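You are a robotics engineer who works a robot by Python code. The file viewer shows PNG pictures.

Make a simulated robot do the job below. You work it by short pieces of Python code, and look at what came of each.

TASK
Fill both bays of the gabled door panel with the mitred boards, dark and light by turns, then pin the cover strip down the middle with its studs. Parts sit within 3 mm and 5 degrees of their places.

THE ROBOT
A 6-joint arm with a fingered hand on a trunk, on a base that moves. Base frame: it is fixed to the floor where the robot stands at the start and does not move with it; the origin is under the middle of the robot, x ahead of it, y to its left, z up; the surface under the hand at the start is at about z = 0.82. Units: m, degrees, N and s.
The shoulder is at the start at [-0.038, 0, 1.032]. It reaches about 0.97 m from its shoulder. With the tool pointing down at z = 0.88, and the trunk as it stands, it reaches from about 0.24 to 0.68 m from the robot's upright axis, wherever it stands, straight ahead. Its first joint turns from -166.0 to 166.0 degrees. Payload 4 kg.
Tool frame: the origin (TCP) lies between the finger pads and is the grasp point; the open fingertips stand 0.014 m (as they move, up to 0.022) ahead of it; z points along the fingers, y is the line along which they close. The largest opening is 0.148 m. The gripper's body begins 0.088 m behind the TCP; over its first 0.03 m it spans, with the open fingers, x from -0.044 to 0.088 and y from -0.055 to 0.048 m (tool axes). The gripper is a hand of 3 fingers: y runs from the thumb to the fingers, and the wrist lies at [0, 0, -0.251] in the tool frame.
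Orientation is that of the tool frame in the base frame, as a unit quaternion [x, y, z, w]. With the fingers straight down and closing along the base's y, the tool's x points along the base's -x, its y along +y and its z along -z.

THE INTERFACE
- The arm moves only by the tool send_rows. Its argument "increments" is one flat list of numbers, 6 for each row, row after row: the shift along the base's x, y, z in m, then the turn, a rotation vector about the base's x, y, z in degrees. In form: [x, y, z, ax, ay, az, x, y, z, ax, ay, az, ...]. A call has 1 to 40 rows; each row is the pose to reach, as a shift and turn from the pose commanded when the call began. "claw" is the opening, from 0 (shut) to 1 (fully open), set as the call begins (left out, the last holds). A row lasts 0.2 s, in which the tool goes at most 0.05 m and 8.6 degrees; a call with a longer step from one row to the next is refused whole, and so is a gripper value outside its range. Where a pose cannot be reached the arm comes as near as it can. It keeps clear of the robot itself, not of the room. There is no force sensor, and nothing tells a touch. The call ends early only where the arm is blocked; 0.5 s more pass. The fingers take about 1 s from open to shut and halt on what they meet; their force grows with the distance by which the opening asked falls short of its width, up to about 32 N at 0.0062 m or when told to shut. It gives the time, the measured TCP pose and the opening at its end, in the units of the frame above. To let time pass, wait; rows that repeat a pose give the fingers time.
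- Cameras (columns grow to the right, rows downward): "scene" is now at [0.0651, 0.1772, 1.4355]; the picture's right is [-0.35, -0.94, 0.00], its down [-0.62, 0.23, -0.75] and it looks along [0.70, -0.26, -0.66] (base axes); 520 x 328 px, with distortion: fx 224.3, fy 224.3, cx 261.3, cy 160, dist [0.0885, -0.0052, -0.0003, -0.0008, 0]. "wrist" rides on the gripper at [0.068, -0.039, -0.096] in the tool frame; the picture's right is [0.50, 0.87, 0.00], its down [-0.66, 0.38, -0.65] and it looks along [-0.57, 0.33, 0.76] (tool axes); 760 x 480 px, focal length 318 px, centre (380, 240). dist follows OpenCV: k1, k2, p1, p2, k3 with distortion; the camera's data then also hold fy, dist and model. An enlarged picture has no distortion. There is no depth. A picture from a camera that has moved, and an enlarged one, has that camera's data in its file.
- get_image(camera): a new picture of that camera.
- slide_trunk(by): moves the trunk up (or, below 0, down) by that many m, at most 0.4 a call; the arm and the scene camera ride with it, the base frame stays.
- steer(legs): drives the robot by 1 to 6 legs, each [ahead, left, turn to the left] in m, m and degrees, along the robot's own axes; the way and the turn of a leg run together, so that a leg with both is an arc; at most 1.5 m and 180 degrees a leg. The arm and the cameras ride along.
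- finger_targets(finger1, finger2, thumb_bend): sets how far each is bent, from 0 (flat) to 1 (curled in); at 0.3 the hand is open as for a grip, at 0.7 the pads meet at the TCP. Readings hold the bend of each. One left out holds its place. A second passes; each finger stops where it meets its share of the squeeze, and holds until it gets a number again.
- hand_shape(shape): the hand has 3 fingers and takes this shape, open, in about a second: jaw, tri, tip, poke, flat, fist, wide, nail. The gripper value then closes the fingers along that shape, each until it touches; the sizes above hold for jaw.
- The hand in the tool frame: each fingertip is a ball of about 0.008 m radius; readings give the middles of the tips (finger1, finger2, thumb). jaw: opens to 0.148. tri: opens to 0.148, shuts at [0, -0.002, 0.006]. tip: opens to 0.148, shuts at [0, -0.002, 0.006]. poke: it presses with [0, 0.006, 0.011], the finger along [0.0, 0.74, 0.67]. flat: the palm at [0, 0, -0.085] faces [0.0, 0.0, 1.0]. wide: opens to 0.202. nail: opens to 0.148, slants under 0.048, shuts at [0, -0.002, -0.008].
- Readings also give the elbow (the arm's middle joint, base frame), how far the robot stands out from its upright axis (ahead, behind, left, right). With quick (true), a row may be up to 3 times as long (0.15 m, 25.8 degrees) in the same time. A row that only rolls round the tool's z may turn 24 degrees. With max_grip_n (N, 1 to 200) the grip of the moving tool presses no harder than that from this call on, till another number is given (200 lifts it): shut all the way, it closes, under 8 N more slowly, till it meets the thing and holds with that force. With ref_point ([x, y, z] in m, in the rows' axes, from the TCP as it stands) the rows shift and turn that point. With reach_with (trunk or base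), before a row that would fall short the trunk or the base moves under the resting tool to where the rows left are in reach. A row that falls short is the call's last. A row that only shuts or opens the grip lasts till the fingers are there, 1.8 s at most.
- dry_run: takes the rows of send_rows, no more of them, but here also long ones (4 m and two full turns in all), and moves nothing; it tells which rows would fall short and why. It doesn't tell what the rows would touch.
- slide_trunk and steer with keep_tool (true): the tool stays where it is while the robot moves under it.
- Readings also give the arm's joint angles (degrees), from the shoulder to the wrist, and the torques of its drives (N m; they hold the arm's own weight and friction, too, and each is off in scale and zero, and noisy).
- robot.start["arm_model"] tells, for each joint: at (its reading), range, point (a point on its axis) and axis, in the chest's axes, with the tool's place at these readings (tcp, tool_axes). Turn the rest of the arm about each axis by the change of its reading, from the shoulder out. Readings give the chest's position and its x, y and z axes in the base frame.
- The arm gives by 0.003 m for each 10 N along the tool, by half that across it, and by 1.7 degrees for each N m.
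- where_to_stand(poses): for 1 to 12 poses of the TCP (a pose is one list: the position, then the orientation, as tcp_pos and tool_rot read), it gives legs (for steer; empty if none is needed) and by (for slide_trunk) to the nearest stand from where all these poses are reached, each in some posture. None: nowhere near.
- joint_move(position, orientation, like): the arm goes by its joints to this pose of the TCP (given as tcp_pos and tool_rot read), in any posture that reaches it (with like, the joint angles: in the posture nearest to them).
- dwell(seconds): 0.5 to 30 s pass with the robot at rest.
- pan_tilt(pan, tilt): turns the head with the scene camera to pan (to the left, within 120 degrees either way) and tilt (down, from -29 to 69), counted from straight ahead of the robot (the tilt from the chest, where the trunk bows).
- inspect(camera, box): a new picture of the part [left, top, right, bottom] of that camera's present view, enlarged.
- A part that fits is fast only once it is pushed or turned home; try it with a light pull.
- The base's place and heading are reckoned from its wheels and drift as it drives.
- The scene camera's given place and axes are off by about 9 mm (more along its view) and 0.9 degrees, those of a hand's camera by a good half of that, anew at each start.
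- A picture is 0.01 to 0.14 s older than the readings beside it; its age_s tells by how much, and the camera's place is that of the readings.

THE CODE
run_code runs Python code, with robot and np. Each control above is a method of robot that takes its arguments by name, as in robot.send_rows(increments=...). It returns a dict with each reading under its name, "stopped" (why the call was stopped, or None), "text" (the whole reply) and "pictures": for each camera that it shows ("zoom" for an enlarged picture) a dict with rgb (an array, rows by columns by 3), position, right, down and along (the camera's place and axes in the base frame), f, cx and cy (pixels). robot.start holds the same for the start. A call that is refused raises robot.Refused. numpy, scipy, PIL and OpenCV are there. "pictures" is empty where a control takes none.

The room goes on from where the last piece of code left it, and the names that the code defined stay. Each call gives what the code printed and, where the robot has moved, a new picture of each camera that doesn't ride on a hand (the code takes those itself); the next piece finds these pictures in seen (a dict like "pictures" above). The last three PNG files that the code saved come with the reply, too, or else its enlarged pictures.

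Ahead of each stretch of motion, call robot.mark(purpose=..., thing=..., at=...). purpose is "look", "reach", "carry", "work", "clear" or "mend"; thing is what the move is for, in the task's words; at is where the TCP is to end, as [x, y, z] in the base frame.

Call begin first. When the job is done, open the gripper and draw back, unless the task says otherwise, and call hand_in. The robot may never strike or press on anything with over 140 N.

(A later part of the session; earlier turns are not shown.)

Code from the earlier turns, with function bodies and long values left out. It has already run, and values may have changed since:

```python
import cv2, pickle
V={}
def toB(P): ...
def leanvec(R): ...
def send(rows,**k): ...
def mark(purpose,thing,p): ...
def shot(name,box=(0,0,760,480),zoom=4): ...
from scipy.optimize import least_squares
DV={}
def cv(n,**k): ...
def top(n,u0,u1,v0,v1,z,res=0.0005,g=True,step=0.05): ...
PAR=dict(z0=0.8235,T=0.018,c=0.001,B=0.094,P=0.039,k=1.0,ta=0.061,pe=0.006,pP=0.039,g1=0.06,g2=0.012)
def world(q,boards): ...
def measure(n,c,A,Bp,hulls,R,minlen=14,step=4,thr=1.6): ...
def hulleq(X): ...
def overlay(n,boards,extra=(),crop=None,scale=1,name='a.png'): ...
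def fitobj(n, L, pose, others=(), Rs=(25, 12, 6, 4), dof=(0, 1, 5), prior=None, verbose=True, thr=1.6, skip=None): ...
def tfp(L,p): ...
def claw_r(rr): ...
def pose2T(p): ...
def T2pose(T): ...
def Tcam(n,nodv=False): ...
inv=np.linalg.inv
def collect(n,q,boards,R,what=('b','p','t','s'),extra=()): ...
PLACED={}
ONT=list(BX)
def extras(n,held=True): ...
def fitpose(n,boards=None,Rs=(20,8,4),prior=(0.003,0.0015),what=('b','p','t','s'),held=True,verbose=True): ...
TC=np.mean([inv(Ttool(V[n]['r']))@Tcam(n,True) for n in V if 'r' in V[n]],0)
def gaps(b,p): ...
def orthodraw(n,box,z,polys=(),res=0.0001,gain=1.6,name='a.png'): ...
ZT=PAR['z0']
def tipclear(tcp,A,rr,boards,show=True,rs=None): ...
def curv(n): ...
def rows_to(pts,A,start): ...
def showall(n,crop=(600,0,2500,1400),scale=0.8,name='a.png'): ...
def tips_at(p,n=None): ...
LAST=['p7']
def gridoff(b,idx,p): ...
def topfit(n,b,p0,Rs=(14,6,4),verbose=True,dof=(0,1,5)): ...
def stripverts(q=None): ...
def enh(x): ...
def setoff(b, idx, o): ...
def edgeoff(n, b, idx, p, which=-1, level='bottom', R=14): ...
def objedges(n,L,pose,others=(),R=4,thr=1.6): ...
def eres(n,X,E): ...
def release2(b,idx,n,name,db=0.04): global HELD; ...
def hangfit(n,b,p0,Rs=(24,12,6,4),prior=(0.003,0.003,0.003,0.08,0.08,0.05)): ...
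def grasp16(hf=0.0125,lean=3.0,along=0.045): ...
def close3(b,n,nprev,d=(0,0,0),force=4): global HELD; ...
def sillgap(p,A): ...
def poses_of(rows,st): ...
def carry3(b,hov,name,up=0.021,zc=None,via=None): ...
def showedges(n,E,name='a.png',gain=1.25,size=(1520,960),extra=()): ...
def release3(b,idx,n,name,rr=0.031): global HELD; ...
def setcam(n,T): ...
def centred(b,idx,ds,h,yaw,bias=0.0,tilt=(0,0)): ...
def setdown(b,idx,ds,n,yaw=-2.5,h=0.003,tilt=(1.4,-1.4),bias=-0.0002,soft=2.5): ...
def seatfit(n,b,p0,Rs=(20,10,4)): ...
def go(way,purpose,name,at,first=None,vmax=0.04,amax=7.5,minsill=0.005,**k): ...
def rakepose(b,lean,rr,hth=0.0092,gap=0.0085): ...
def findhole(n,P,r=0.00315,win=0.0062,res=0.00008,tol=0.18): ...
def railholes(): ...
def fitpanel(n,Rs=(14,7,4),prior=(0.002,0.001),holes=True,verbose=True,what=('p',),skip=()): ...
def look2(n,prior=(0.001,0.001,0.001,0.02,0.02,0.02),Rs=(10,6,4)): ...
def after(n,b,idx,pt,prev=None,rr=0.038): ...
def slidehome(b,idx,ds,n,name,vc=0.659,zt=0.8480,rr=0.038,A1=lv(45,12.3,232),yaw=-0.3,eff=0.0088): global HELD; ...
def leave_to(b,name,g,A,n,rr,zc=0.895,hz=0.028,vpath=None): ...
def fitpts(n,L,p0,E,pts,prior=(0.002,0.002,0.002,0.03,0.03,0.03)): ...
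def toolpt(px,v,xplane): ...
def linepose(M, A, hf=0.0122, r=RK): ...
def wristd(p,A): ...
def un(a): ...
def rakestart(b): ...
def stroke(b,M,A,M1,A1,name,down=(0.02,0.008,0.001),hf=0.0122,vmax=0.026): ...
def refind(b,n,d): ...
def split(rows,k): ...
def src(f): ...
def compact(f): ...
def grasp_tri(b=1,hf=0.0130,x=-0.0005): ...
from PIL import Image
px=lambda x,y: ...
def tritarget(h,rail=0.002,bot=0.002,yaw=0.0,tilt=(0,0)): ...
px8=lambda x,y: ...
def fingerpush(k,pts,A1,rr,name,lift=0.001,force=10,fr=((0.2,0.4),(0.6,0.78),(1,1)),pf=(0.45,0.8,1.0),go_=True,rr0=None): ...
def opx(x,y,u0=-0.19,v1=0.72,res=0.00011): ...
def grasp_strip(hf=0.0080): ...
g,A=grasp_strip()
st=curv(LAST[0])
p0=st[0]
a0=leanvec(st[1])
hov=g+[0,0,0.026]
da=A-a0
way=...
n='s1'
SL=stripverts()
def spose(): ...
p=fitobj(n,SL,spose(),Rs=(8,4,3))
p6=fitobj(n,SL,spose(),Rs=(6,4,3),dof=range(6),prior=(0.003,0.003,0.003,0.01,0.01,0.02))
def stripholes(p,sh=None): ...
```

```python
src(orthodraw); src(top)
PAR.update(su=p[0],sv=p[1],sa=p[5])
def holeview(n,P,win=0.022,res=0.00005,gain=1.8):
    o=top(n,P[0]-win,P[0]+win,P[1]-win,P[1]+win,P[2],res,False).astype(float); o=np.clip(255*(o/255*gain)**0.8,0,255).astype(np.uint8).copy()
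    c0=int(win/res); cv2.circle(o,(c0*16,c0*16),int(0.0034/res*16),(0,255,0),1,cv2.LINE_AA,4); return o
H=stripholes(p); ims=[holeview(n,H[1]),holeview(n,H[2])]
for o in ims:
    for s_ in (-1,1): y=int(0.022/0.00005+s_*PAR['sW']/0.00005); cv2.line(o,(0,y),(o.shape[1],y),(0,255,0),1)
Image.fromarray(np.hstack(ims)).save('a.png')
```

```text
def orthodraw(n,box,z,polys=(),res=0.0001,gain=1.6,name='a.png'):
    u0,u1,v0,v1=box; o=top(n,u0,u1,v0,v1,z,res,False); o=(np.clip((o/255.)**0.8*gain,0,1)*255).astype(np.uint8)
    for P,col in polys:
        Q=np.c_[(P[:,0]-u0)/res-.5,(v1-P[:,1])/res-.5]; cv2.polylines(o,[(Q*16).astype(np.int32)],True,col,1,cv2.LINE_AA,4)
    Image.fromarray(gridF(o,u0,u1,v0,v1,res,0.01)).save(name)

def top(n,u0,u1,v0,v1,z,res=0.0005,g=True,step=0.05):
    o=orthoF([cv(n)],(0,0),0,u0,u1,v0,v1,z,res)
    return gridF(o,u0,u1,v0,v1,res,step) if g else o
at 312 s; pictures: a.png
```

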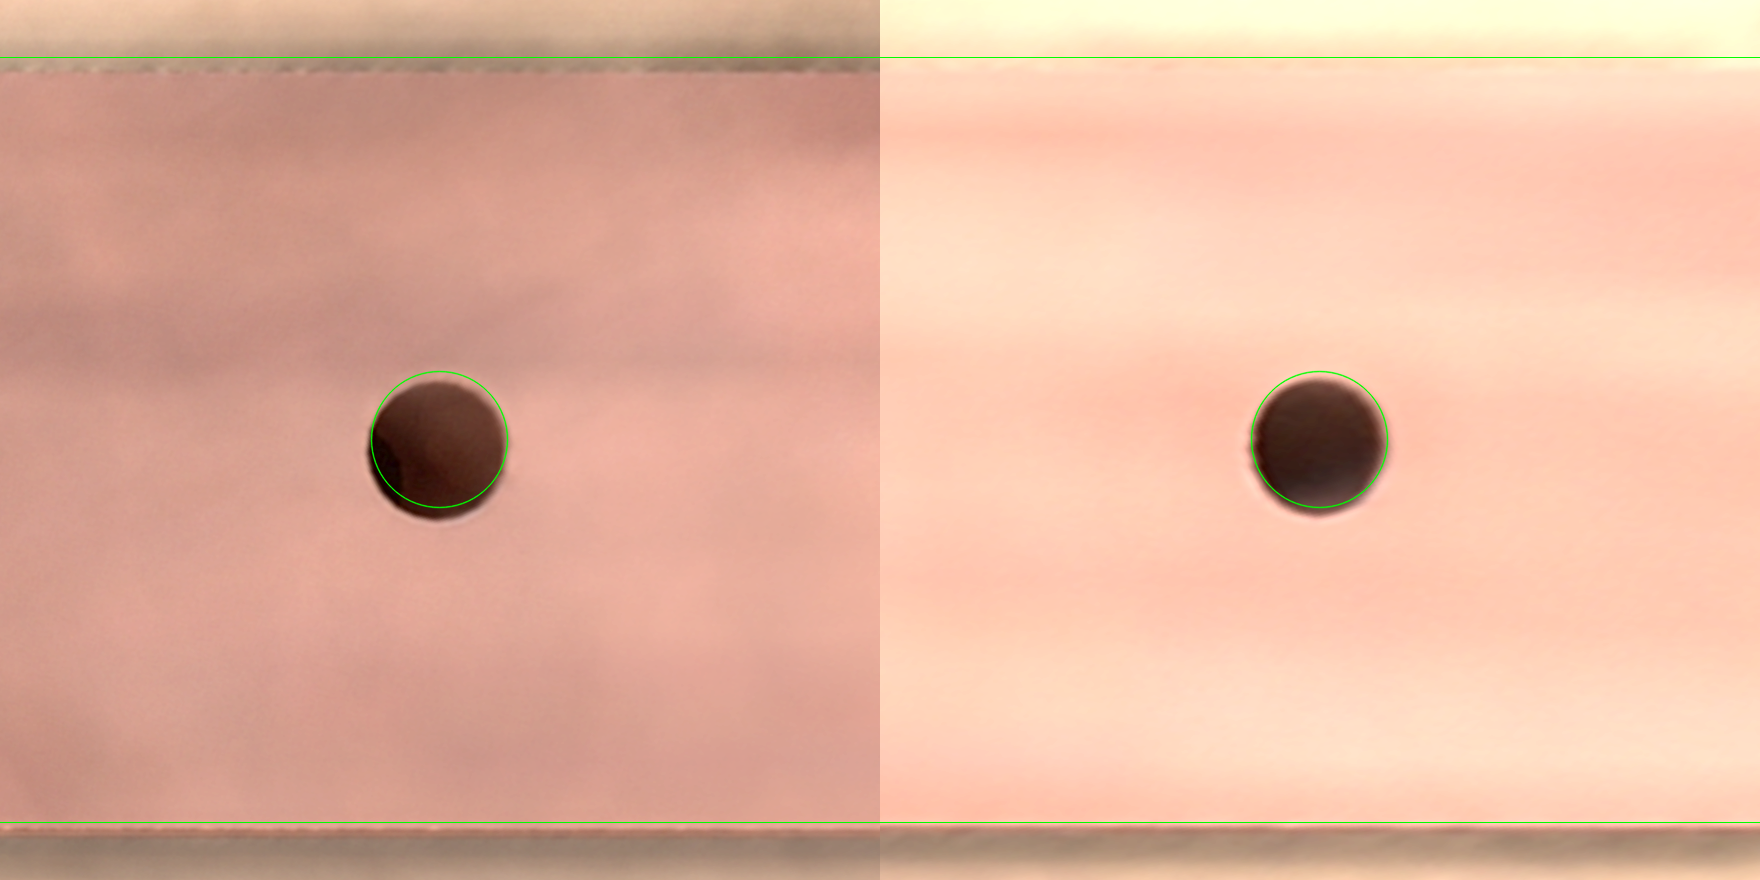

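```python
PAR.update(sv=PAR['sv']-0.00048,su=PAR['su']-0.0001,sW=0.0190,sa=PAR['sa']+0.0012); SL=stripverts()
g,A=grasp_strip(hf=0.0084); st=curv('s1'); g=g+[0,0.0004,0]
r=send(rows_to([g+[0,0,0.016],g+[0,0,0.006],g+[0,0,0.0015],g],A,st)); print(r['fingertips'],r['joint torques'])
n='s2'; shot(n); LAST[0]=n; DV[n]=DV['s1'].copy(); fitpose(n,Rs=(16,6,4),what=('p','t','s'))
s=curv(n); print('err',((s[0]-g)*1000).round(1),(leanvec(s[1])-A).round(2)); tipclear(s[0],leanvec(s[1]),0.0405,ONT)
for P in stripholes(spose()):
    h=findhole(n,P,r=0.0034,tol=0.3)
    if h: print(((h[1]-P)*1000).round(2),h[2]*2000)
showall(n,crop=(300,0,2800,1750),scale=0.62,name='a.png')
```

```text
t=312.8 uvz [-0.3986  0.5946  0.8378] psi/lean/dir [8.9990e+01 1.1000e-01 3.4158e+02] gap 0.0642 j [76.1, 49.9, 0.0, 96.4, 10.2, 32.7, 6.6] stop None
[[0.0355, 0.0203, 0.006], [-0.0348, 0.0206, 0.0061], [-0.0004, -0.0416, 0.0063]] [1.28, -15.57, -0.17, -5.02, 0.07, -0.08, -0.05]
s2 9 edges [ 3.61  2.12  0.5  -0.32  0.28 -2.16] med 0.29 max 1.4 sd [1.06 1.33 0.84 0.35 0.37 0.49]
err [0.8 0.  0.7] [ 0.14  0.36 -0.03]
[('f1', np.float64(9.3), [('strip', np.float64(2.8)), ('fb', np.float64(232.5))]), ('f2', np.float64(8.9), [('strip', np.float64(3.0)), ('fb', np.float64(162.4))]), ('th', np.float64(9.1), [('strip', np.float64(3.9)), ('fb', np.float64(197.3))])]
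[-0.27 -0.18  0.  ] 7.028054183245746
[0.06 0.   0.  ] 6.77478701573807
at 313 s; pictures: scene, a.png
```

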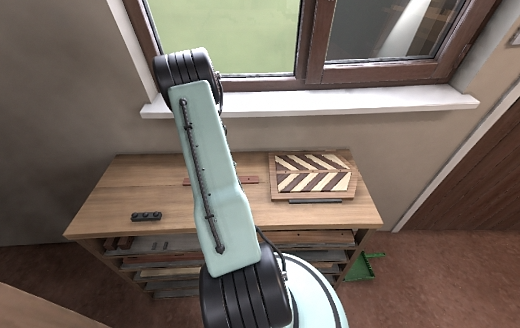

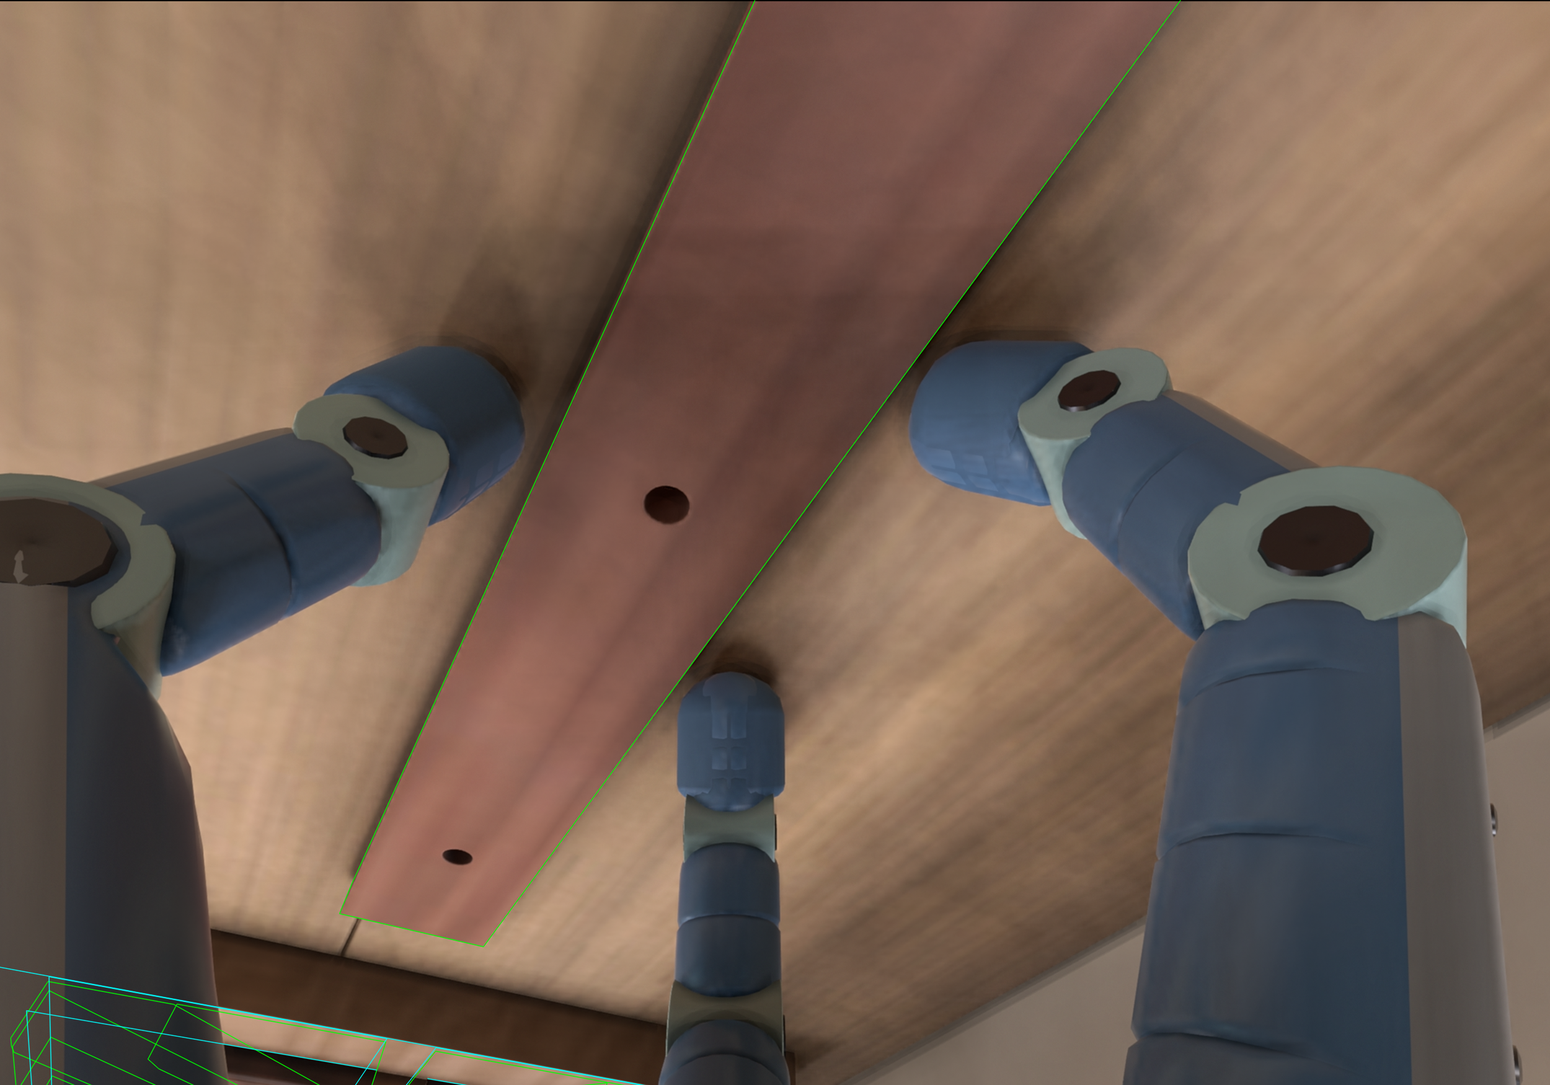

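```python
r=send([np.r_[toB([-0.0004,-0.0003,-0.0011]),0,0,0]]*2,claw=0.0,max_grip_n=5); print(r['fingertips'],r['joint torques'])
r=send([[0]*6],claw=0.0); print(r['fingertips'],r['joint torques'])
n='s3'; shot(n); LAST[0]=n; DV[n]=DV['s2'].copy(); fitpose(n,Rs=(12,6,4),what=('p','t'))
s=curv(n); print(s[0],leanvec(s[1]))
p=fitobj(n,SL,spose(),Rs=(20,10,4),dof=range(6),prior=(0.002,0.002,0.0006,0.03,0.003,0.03))
HELD={'b':'strip','L':SL,'T':inv(Tcam(n))@pose2T(p),'p':p,'n':n}
Tb=inv(pose2T(p)); print([(Tb@np.r_[t,1])[:3].round(4) for t in tips_at(p)])
for P in stripholes(p):
    h=findhole(n,P,r=0.0034,tol=0.3)
    if h: print(((h[1]-P)*1000).round(2),h[2]*2000)
STRIP0=spose(); PAR.update(su=-2.0)
showall(n,crop=(300,0,2800,1750),scale=0.62,name='a.png')
```

```text
t=313.7 uvz [-0.4007  0.5936  0.8371] psi/lean/dir [8.9990e+01 1.6000e-01 2.9658e+02] gap 0.0518 j [76.0, 50.0, 0.0, 96.4, 10.2, 32.6, 6.6] stop None
[[0.028, 0.0163, 0.006], [-0.0271, 0.0164, 0.0054], [-0.0002, -0.035, 0.0057]] [1.35, -14.9, -0.04, -5.18, 0.06, 0.0, -0.01]
t=314.4 uvz [-0.4007  0.5934  0.837 ] psi/lean/dir [8.9990e+01 1.1000e-01 3.4158e+02] gap 0.0494 j [76.0, 50.0, 0.0, 96.4, 10.2, 32.6, 6.6] stop None
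[[0.0206, 0.0144, 0.0052], [-0.0234, 0.0151, 0.0041], [0.0, -0.035, 0.006]] [1.52, -15.26, -0.28, -5.18, 0.03, -0.17, -0.02]
s3 5 edges [ 0.81  0.48  1.09 -0.56  0.01  0.06] med 0.26 max 0.7 sd [2.1  2.21 1.68 0.84 0.87 1.24]
[-0.39905305  0.59363769  0.83626997] [ 8.99835210e+01  2.24607122e-01 -1.80181786e-02]
 fit s3 4 edges pos [-0.39986  0.58374  0.8226 ] ang [-0.18 -0.12  0.28] res 0.6 1.4 sd [0.96 0.09 0.31 8.72 2.36 0.96]
[array([-0.0197,  0.0244,  0.0087]), array([0.0243, 0.0248, 0.0095]), array([ 0.0007, -0.0251,  0.0076])]
[ 0.22 -0.2   0.  ] 6.98560577812245
[ 0.2  -0.02  0.  ] 6.779596519948926
at 314 s; pictures: scene, a.png
```

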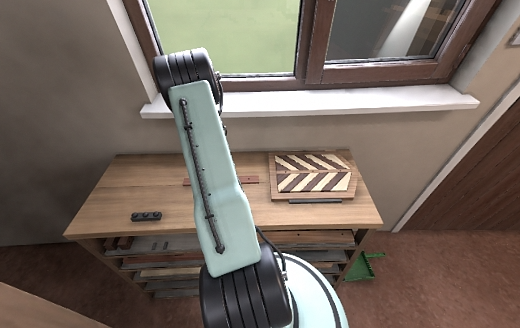

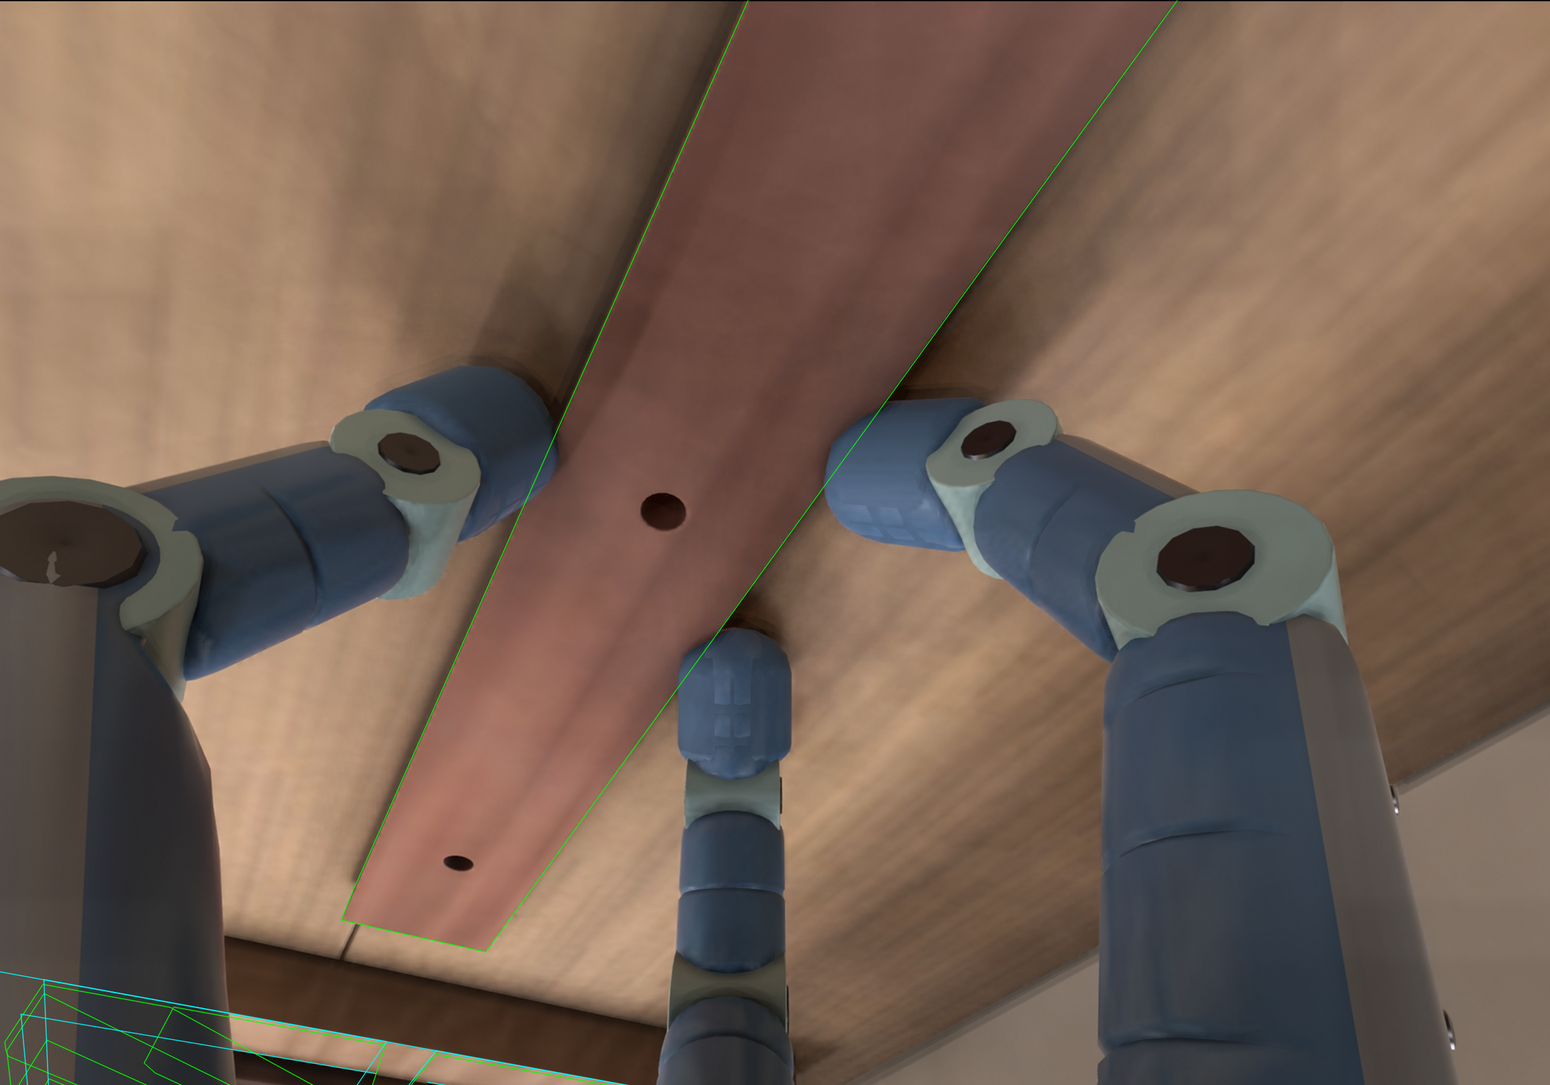

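```python
def stripfit(n,p0,Rs=(10,5,3),prior=(0.002,0.002,0.001,0.02,0.01,0.02),dof=range(6),others=(),verbose=True,holes=True):
    c=cv(n); v=V[n]; p=np.array(p0,float); dof=list(dof); Rm=np.stack([c['right'],c['down'],c['along']],1); L=stripverts(); H=[hulleq(x) for x in others]
    HL=np.array([(k*PAR['hs']+PAR['sh'],0,PAR['sT']) for k in (-1,0,1)])
    for R in Rs:
        X=tfp(L,p); E=[]; HO=[]
        for i,j in ((4,5),(5,6),(6,7),(7,4)):
            m=measure(n,c,X[i],X[j],H,R,minlen=20)
            if m: E.append((i,j)+m)
        if holes:
            for k,P in enumerate(tfp(HL,p)):
                h=findhole(n,P,r=0.00342,tol=0.25)
                if h: HO.append((k,h[0]))
        def f(x):
            q=p.copy(); q[dof]=x; Y=(tfp(L,q)-c['position'])@Rm; e=[]
            for i,j,pts,cnt,_ in E:
                l=np.cross(Y[i],Y[j]); l/=np.linalg.norm(l[:2]); e+=list((l[0]*(pts[:,0]-v['cx'])+l[1]*(pts[:,1]-v['cy'])+l[2]*v['f'])*min(1,np.sqrt(cnt/40)))
            Z=(tfp(HL,q)-c['position'])@Rm
            for k,px_ in HO: e+=list((Z[k,:2]/Z[k,2]*v['f']+[v['cx'],v['cy']]-px_)*1.5)
            e=np.array(e); sc=max(1,R/5)
            return np.r_[np.sign(e)*sc*np.sqrt(np.log1p((e/sc)**2/2)*2),(x-np.array(p0)[dof])/np.array(prior)[dof]]
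        s=least_squares(f,p[dof],x_scale=0.001); p[dof]=s.x
    sdv=np.sqrt(np.diag(np.linalg.inv(s.jac.T@s.jac)))
    if verbose: print(' strip',n,[(e[0],e[1],e[3]) for e in E],[h[0] for h in HO],p[:3].round(5),np.degrees(p[3:]).round(2),'res',s.fun[:-len(dof)].round(1),'sd',(sdv*1000).round(2))
    return p
def heldstrip(n,**k):
    pp=T2pose(Tcam(n)@HELD['T']); p=stripfit(n,pp,**k); print('  moved in hand',((p-pp)[:3]*1000).round(2),np.degrees((p-pp)[3:]).round(2))
    HELD['T']=inv(Tcam(n))@pose2T(p); HELD['p']=p; HELD['n']=n; Tb=inv(pose2T(p)); print('  tips',[(Tb@np.r_[t,1])[:3].round(4).tolist() for t in tips_at(p)]); return p
p=heldstrip('s3')
mark('carry','cover strip',np.array([PAR['pu'],PAR['pv']+0.0098,0.864]))
r=send([np.r_[toB([0,0,z]),0,0,0] for z in (0.003,0.009,0.015)]); print(r['fingertips'],r['joint torques'])
n='s4'; shot(n); LAST[0]=n; DV[n]=DV['s3'].copy(); fitpose(n,Rs=(12,6,4),what=('p','t'))
p=heldstrip(n,Rs=(20,10,5,3),prior=(0.002,0.002,0.0015,0.04,0.03,0.03))
showall(n,crop=(300,0,2800,1750),scale=0.62,name='a.png')
```

```text
strip s3 [(4, 5, 234), (5, 6, 58), (6, 7, 235)] [1, 2] [-0.39976  0.58355  0.82276] [-0.17 -0.05  0.34] res [-0.2 -0.1  0.  -0.1 -0.4  0.4  0.6  0.3 -0.3 -0.3] sd [0.21 0.1  0.27 7.56 1.4  0.65]
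  moved in hand [ 0.1  -0.19  0.17] [0.02 0.07 0.07]
  tips [[-0.0198, 0.0246, 0.0085], [0.0243, 0.025, 0.0094], [0.0005, -0.0249, 0.0074]]
t=315.4 uvz [-0.4004  0.5941  0.8525] psi/lean/dir [ 89.99   0.49 206.58] gap 0.046 j [75.9, 48.2, 0.0, 96.7, 8.9, 34.0, 7.9] stop None
[[0.0186, 0.0128, 0.0043], [-0.0197, 0.013, 0.0038], [0.0, -0.035, 0.006]] [1.53, -15.21, -0.33, -5.85, 0.02, 0.12, 0.06]
s4 6 edges [ 2.25 -1.75  0.73 -2.53  1.31  0.59] med 0.39 max 1.7 sd [1.74 2.06 1.37 0.75 0.5  1.14]
 strip s4 [(4, 5, 253), (5, 6, 59), (6, 7, 243)] [1] [-0.39938  0.58353  0.83585] [-6.28 -0.41  0.15] res [-0.4 -0.5  0.4 -0.3 -0.3  0.2  0.5  0.3] sd [0.26 0.13 0.35 8.16 1.66 0.94]
  moved in hand [ 0.09 -0.44 -2.19] [-6.18  0.12 -0.2 ]
  tips [[-0.0179, 0.022, 0.014], [0.0204, 0.022, 0.0144], [0.0005, -0.0254, 0.0069]]
at 315 s; pictures: scene, a.png
```

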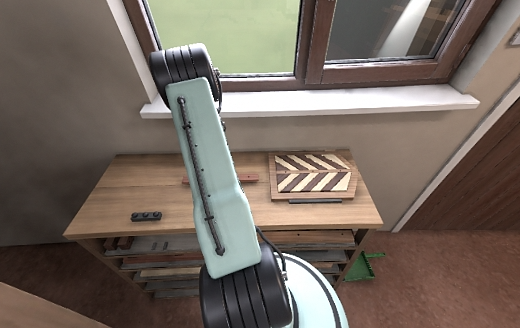

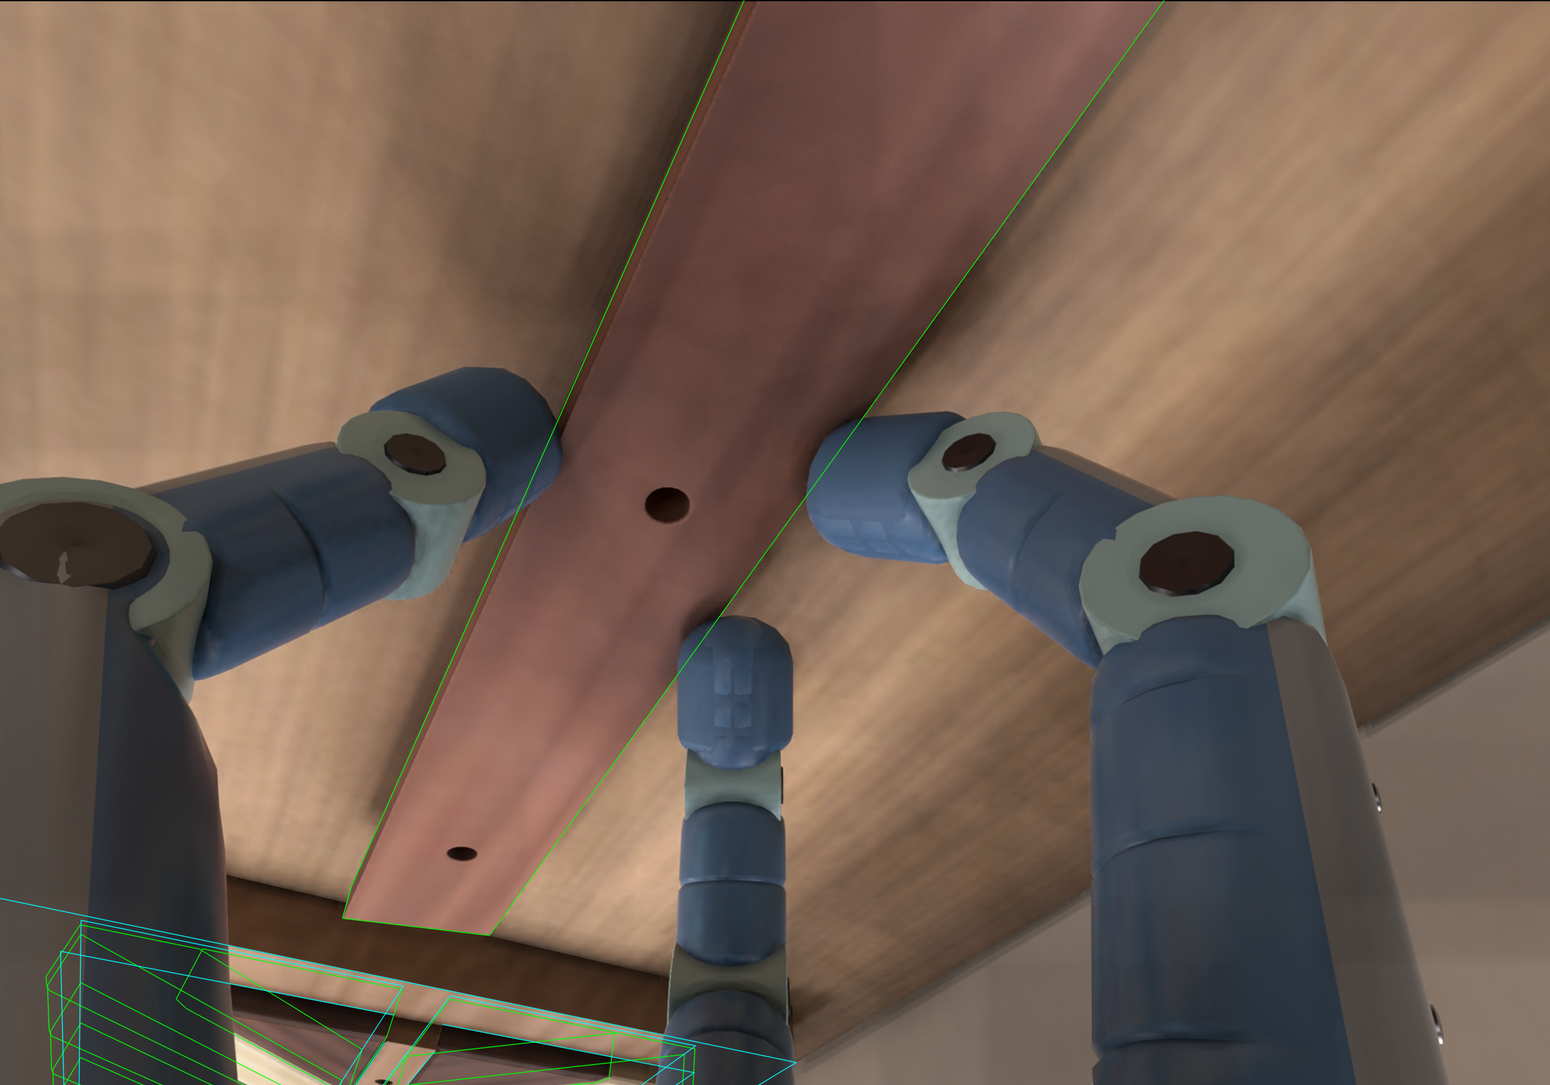

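```python
mark('mend','cover strip',curv('s4')[0]-[0,0,0.015])
r=send([np.r_[toB([0,0,z]),0,0,0] for z in (-0.006,-0.011,-0.0135)]); print(r['fingertips'],r['joint torques'])
r=send([np.r_[toB([0,-0.0008,0]),toB([-0.8,0,0])],np.r_[toB([0,-0.0008,-0.001]),toB([-1.6,0,0])]],claw=claw_r(0.0395)); print(r['fingertips'],r['joint torques'])
HELD=None
n='s5'; shot(n); LAST[0]=n; DV[n]=DV['s3'].copy(); fitpose(n,Rs=(12,6,4),what=('p','t'))
p=stripfit(n,STRIP0+[0.003,0,0,0,0,0],Rs=(20,10,5,3),prior=(0.004,0.003,0.003,0.002,0.002,0.03))
s=curv(n); print(s[0],leanvec(s[1])); Tb=inv(pose2T(p)); Tt=Tcam(n)@inv(TC); print([(Tb@Tt@np.r_[t,1])[:3].round(4) for t in r['fingertips']])
PAR.update(su=p[0],sv=p[1],sa=p[5]); showall(n,crop=(300,0,2800,1750),scale=0.62,name='a.png')
```

```text
t=316.3 uvz [-0.4001  0.594   0.8407] psi/lean/dir [ 89.88   0.49 206.52] gap 0.0463 j [75.8, 49.6, 0.0, 96.3, 9.2, 32.9, 7.7] stop None
[[0.0179, 0.0129, 0.0031], [-0.0197, 0.013, 0.0038], [0.0, -0.035, 0.006]] [1.42, -13.98, -0.39, -4.23, 0.08, -0.09, -0.04]
t=317.1 uvz [-0.4009  0.5941  0.8364] psi/lean/dir [ 89.99   1.44 100.19] gap 0.0625 j [76.0, 50.6, 0.0, 94.8, 9.6, 35.0, 7.2] stop None
[[0.027, 0.0179, 0.0053], [-0.0283, 0.0172, 0.0057], [0.0003, -0.0419, 0.0048]] [1.54, -15.16, -0.2, -5.71, 0.04, 0.04, -0.01]
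s5 5 edges [ 1.68  0.22  0.7  -0.54 -0.18  0.3 ] med 0.22 max 0.7 sd [2.07 2.17 1.6  0.84 0.86 1.24]
 strip s5 [(4, 5, 266), (5, 6, 59), (6, 7, 267)] [1, 2] [-0.40123  0.58251  0.82324] [0.   0.01 0.26] res [-0.1 -0.1  0.   0.  -0.4  0.3  0.4  0.2 -0.3 -0.2] sd [0.19 0.06 0.23 1.94 1.14 0.66]
[-0.40093318  0.59331829  0.83727853] [90.06539289 -0.12684959  1.37699416]
[array([-0.0266,  0.0287,  0.0082]), array([0.0287, 0.0278, 0.008 ]), array([-0.0001, -0.0312,  0.0102])]
at 317 s; pictures: scene, a.png
```

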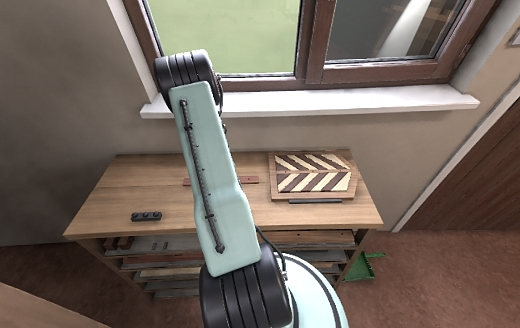

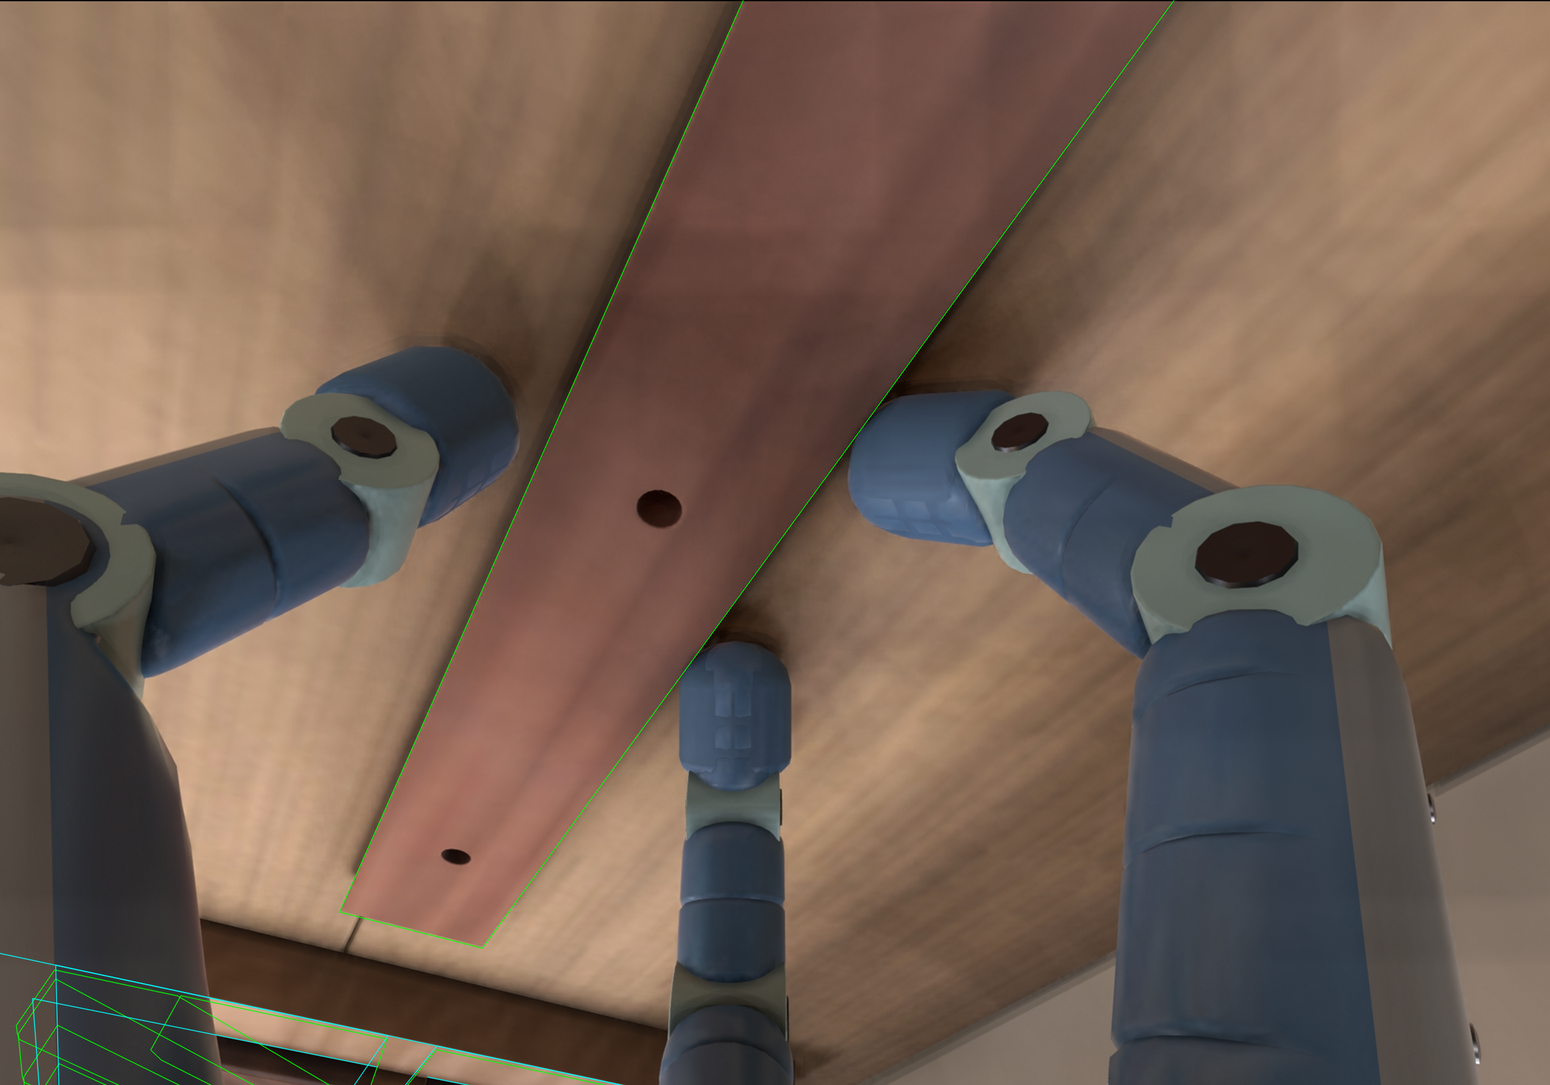

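```python
mark('reach','cover strip',curv('s5')[0]-[0,0,0.002])
r=send([np.r_[toB([0,0,-0.0015]),0,0,0],np.r_[toB([0,0,-0.0023]),0,0,0]],claw=0.0,max_grip_n=3); print(r['fingertips'],r['joint torques'])
r=send([[0]*6],claw=0.0); print(r['fingertips'],r['joint torques'])
n='s6'; shot(n); LAST[0]=n; DV[n]=DV['s5'].copy(); fitpose(n,Rs=(12,6,4),what=('p','t'))
p=stripfit(n,spose(),Rs=(20,10,5,3),prior=(0.004,0.003,0.003,0.03,0.003,0.03))
s=curv(n); print(s[0],leanvec(s[1])); Tb=inv(pose2T(p)); Tt=Tcam(n)@inv(TC); print([(Tb@Tt@np.r_[t,1])[:3].round(4) for t in r['fingertips']])
PAR.update(su=p[0],sv=p[1],sa=p[5]); showall(n,crop=(300,0,2800,1750),scale=0.62,name='a.png')
```

```text
t=318.0 uvz [-0.4005  0.5951  0.8356] psi/lean/dir [ 90.14   1.18 100.7 ] gap 0.0526 j [76.0, 50.7, 0.0, 94.9, 9.7, 34.7, 7.1] stop None
[[0.0265, 0.0152, 0.0063], [-0.0265, 0.0141, 0.0064], [0.0005, -0.0377, 0.0061]] [1.41, -13.91, -0.23, -4.24, 0.04, 0.3, 0.03]
t=318.7 uvz [-0.3992  0.5952  0.8347] psi/lean/dir [ 89.99   1.49 104.05] gap 0.0511 j [76.0, 50.8, 0.0, 94.8, 9.6, 34.8, 7.2] stop None
[[0.0227, 0.0133, 0.0054], [-0.0213, 0.0145, 0.0055], [0.0002, -0.0366, 0.0054]] [1.54, -14.85, -0.27, -5.44, 0.09, 0.19, -0.03]
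s6 5 edges [ 1.17  0.65  0.   -0.44  0.49  0.19] med 0.28 max 0.9 sd [2.13 2.21 1.7  0.85 0.89 1.24]
 strip s6 [(4, 5, 249), (5, 6, 60), (6, 7, 241)] [1, 2] [-0.40225  0.58196  0.82333] [-0.01 -0.02 -0.23] res [-0.2 -0.1  0.1  0.1 -0.5  0.2  0.3  0.2 -0.3 -0.2] sd [0.2  0.09 0.25 7.64 1.28 0.63]
[-0.40124999  0.59321165  0.8350861 ] [90.023524   -0.19943441  1.36817613]
[array([-0.0218,  0.0243,  0.006 ]), array([0.0222, 0.0257, 0.006 ]), array([ 0.0009, -0.0255,  0.0072])]
at 319 s; pictures: scene, a.png
```

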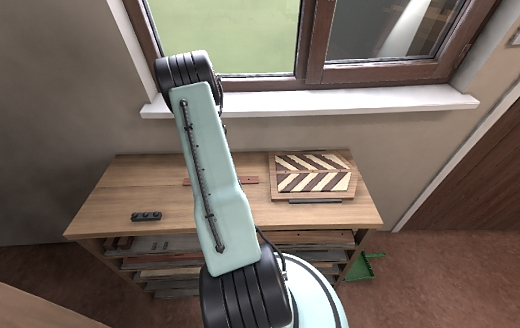

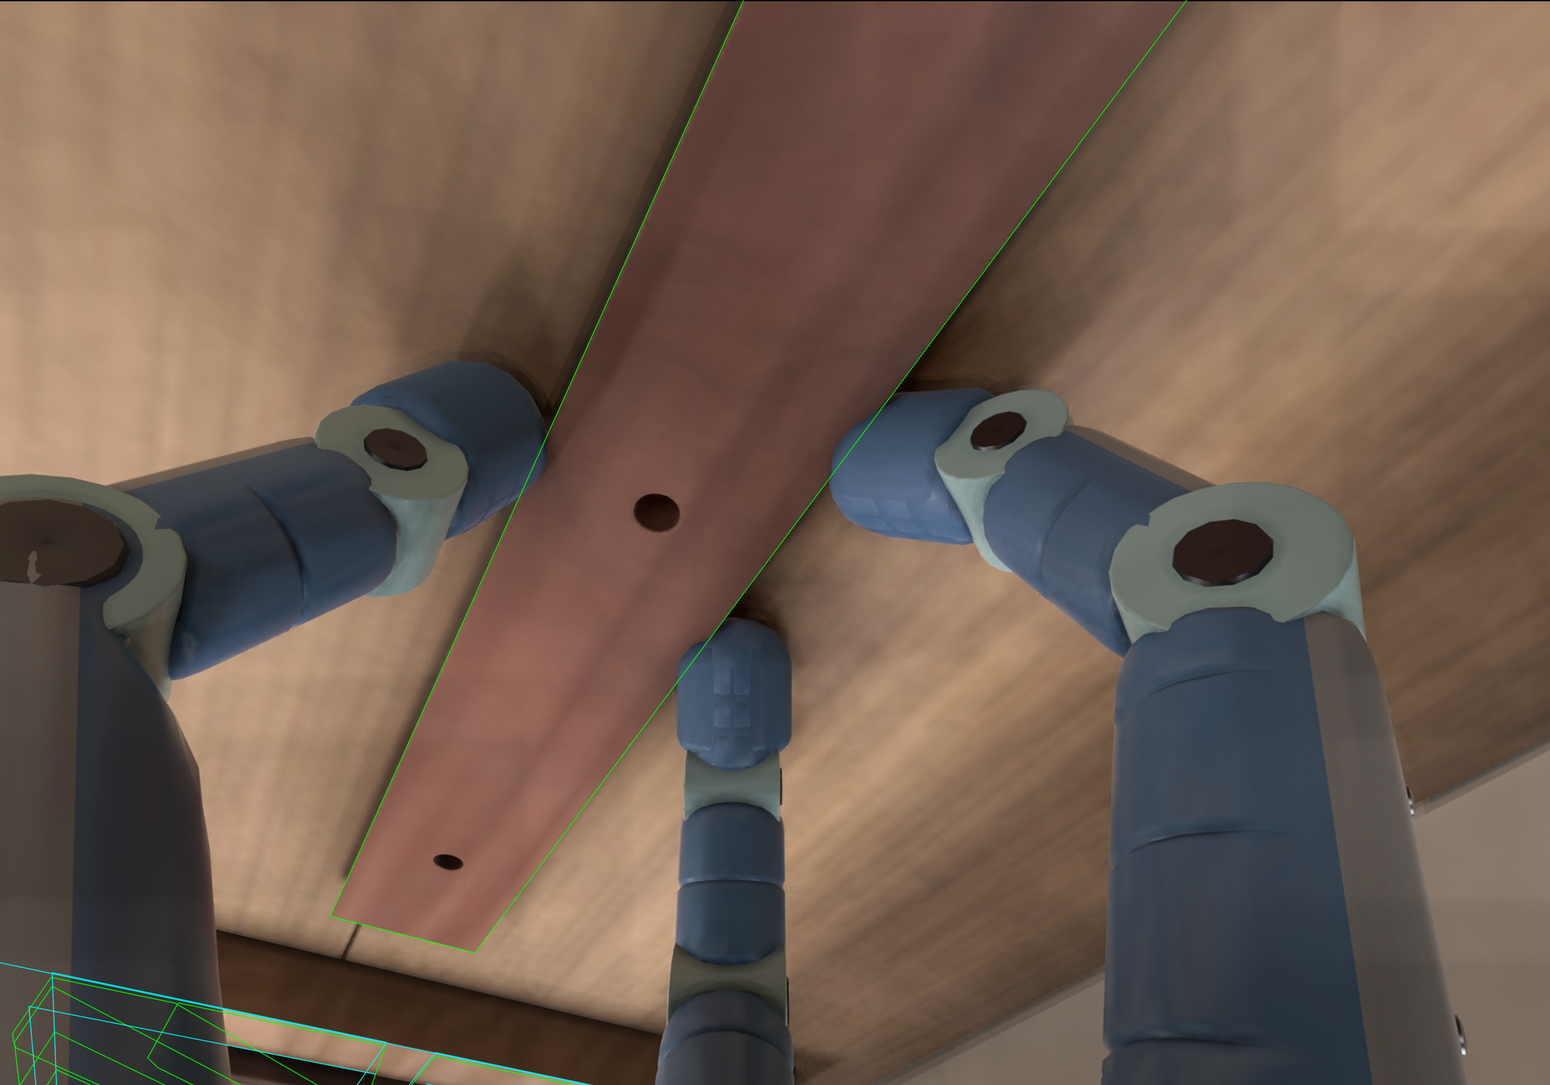

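```python
HELD={'b':'strip','L':SL,'T':inv(Tcam(n))@pose2T(p),'p':p,'n':n}; STRIP0=spose(); PAR.update(su=-2.0)
mark('carry','cover strip',np.array([PAR['pu'],PAR['pv']+0.0112,0.862]))
r=send([np.r_[toB([0,0,z]),0,0,0] for z in (0.003,0.009,0.016)]); print(r['fingertips'],r['joint torques'])
n='s7'; shot(n); LAST[0]=n; DV[n]=DV['s6'].copy(); fitpose(n,Rs=(12,6,4),what=('p','t'))
p=heldstrip(n,Rs=(20,10,5,3),prior=(0.002,0.002,0.0015,0.04,0.03,0.03))
showall(n,crop=(300,0,2800,1750),scale=0.62,name='a.png')
```

```text
t=319.8 uvz [-0.3991  0.5941  0.85  ] psi/lean/dir [ 89.99   1.44 100.19] gap 0.0489 j [76.2, 49.0, 0.0, 95.3, 9.3, 36.1, 7.3] stop None
[[0.0227, 0.0133, 0.0054], [-0.0214, 0.013, 0.0059], [-0.0002, -0.0372, 0.0059]] [1.46, -15.14, -0.48, -6.05, 0.05, 0.15, 0.02]
s7 6 edges [ 0.54 -0.   -0.17 -0.46 -0.19  0.43] med 0.22 max 0.7 sd [1.86 2.02 1.29 0.73 0.62 1.05]
 strip s7 [(4, 5, 193), (5, 6, 59), (6, 7, 242)] [1, 2] [-0.39974  0.58183  0.83719] [ 1.43 -0.18 -0.65] res [-0.3  0.2  0.1  0.4 -0.5  0.2  0.4  0.2 -0.6  0.1] sd [0.25 0.11 0.33 8.16 1.76 0.86]
  moved in hand [ 0.01 -0.22 -1.27] [ 1.39 -0.12 -0.46]
  tips [[-0.022, 0.0245, 0.0067], [0.0221, 0.0248, 0.0063], [0.0016, -0.0256, 0.0086]]
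at 320 s; pictures: scene, a.png
```

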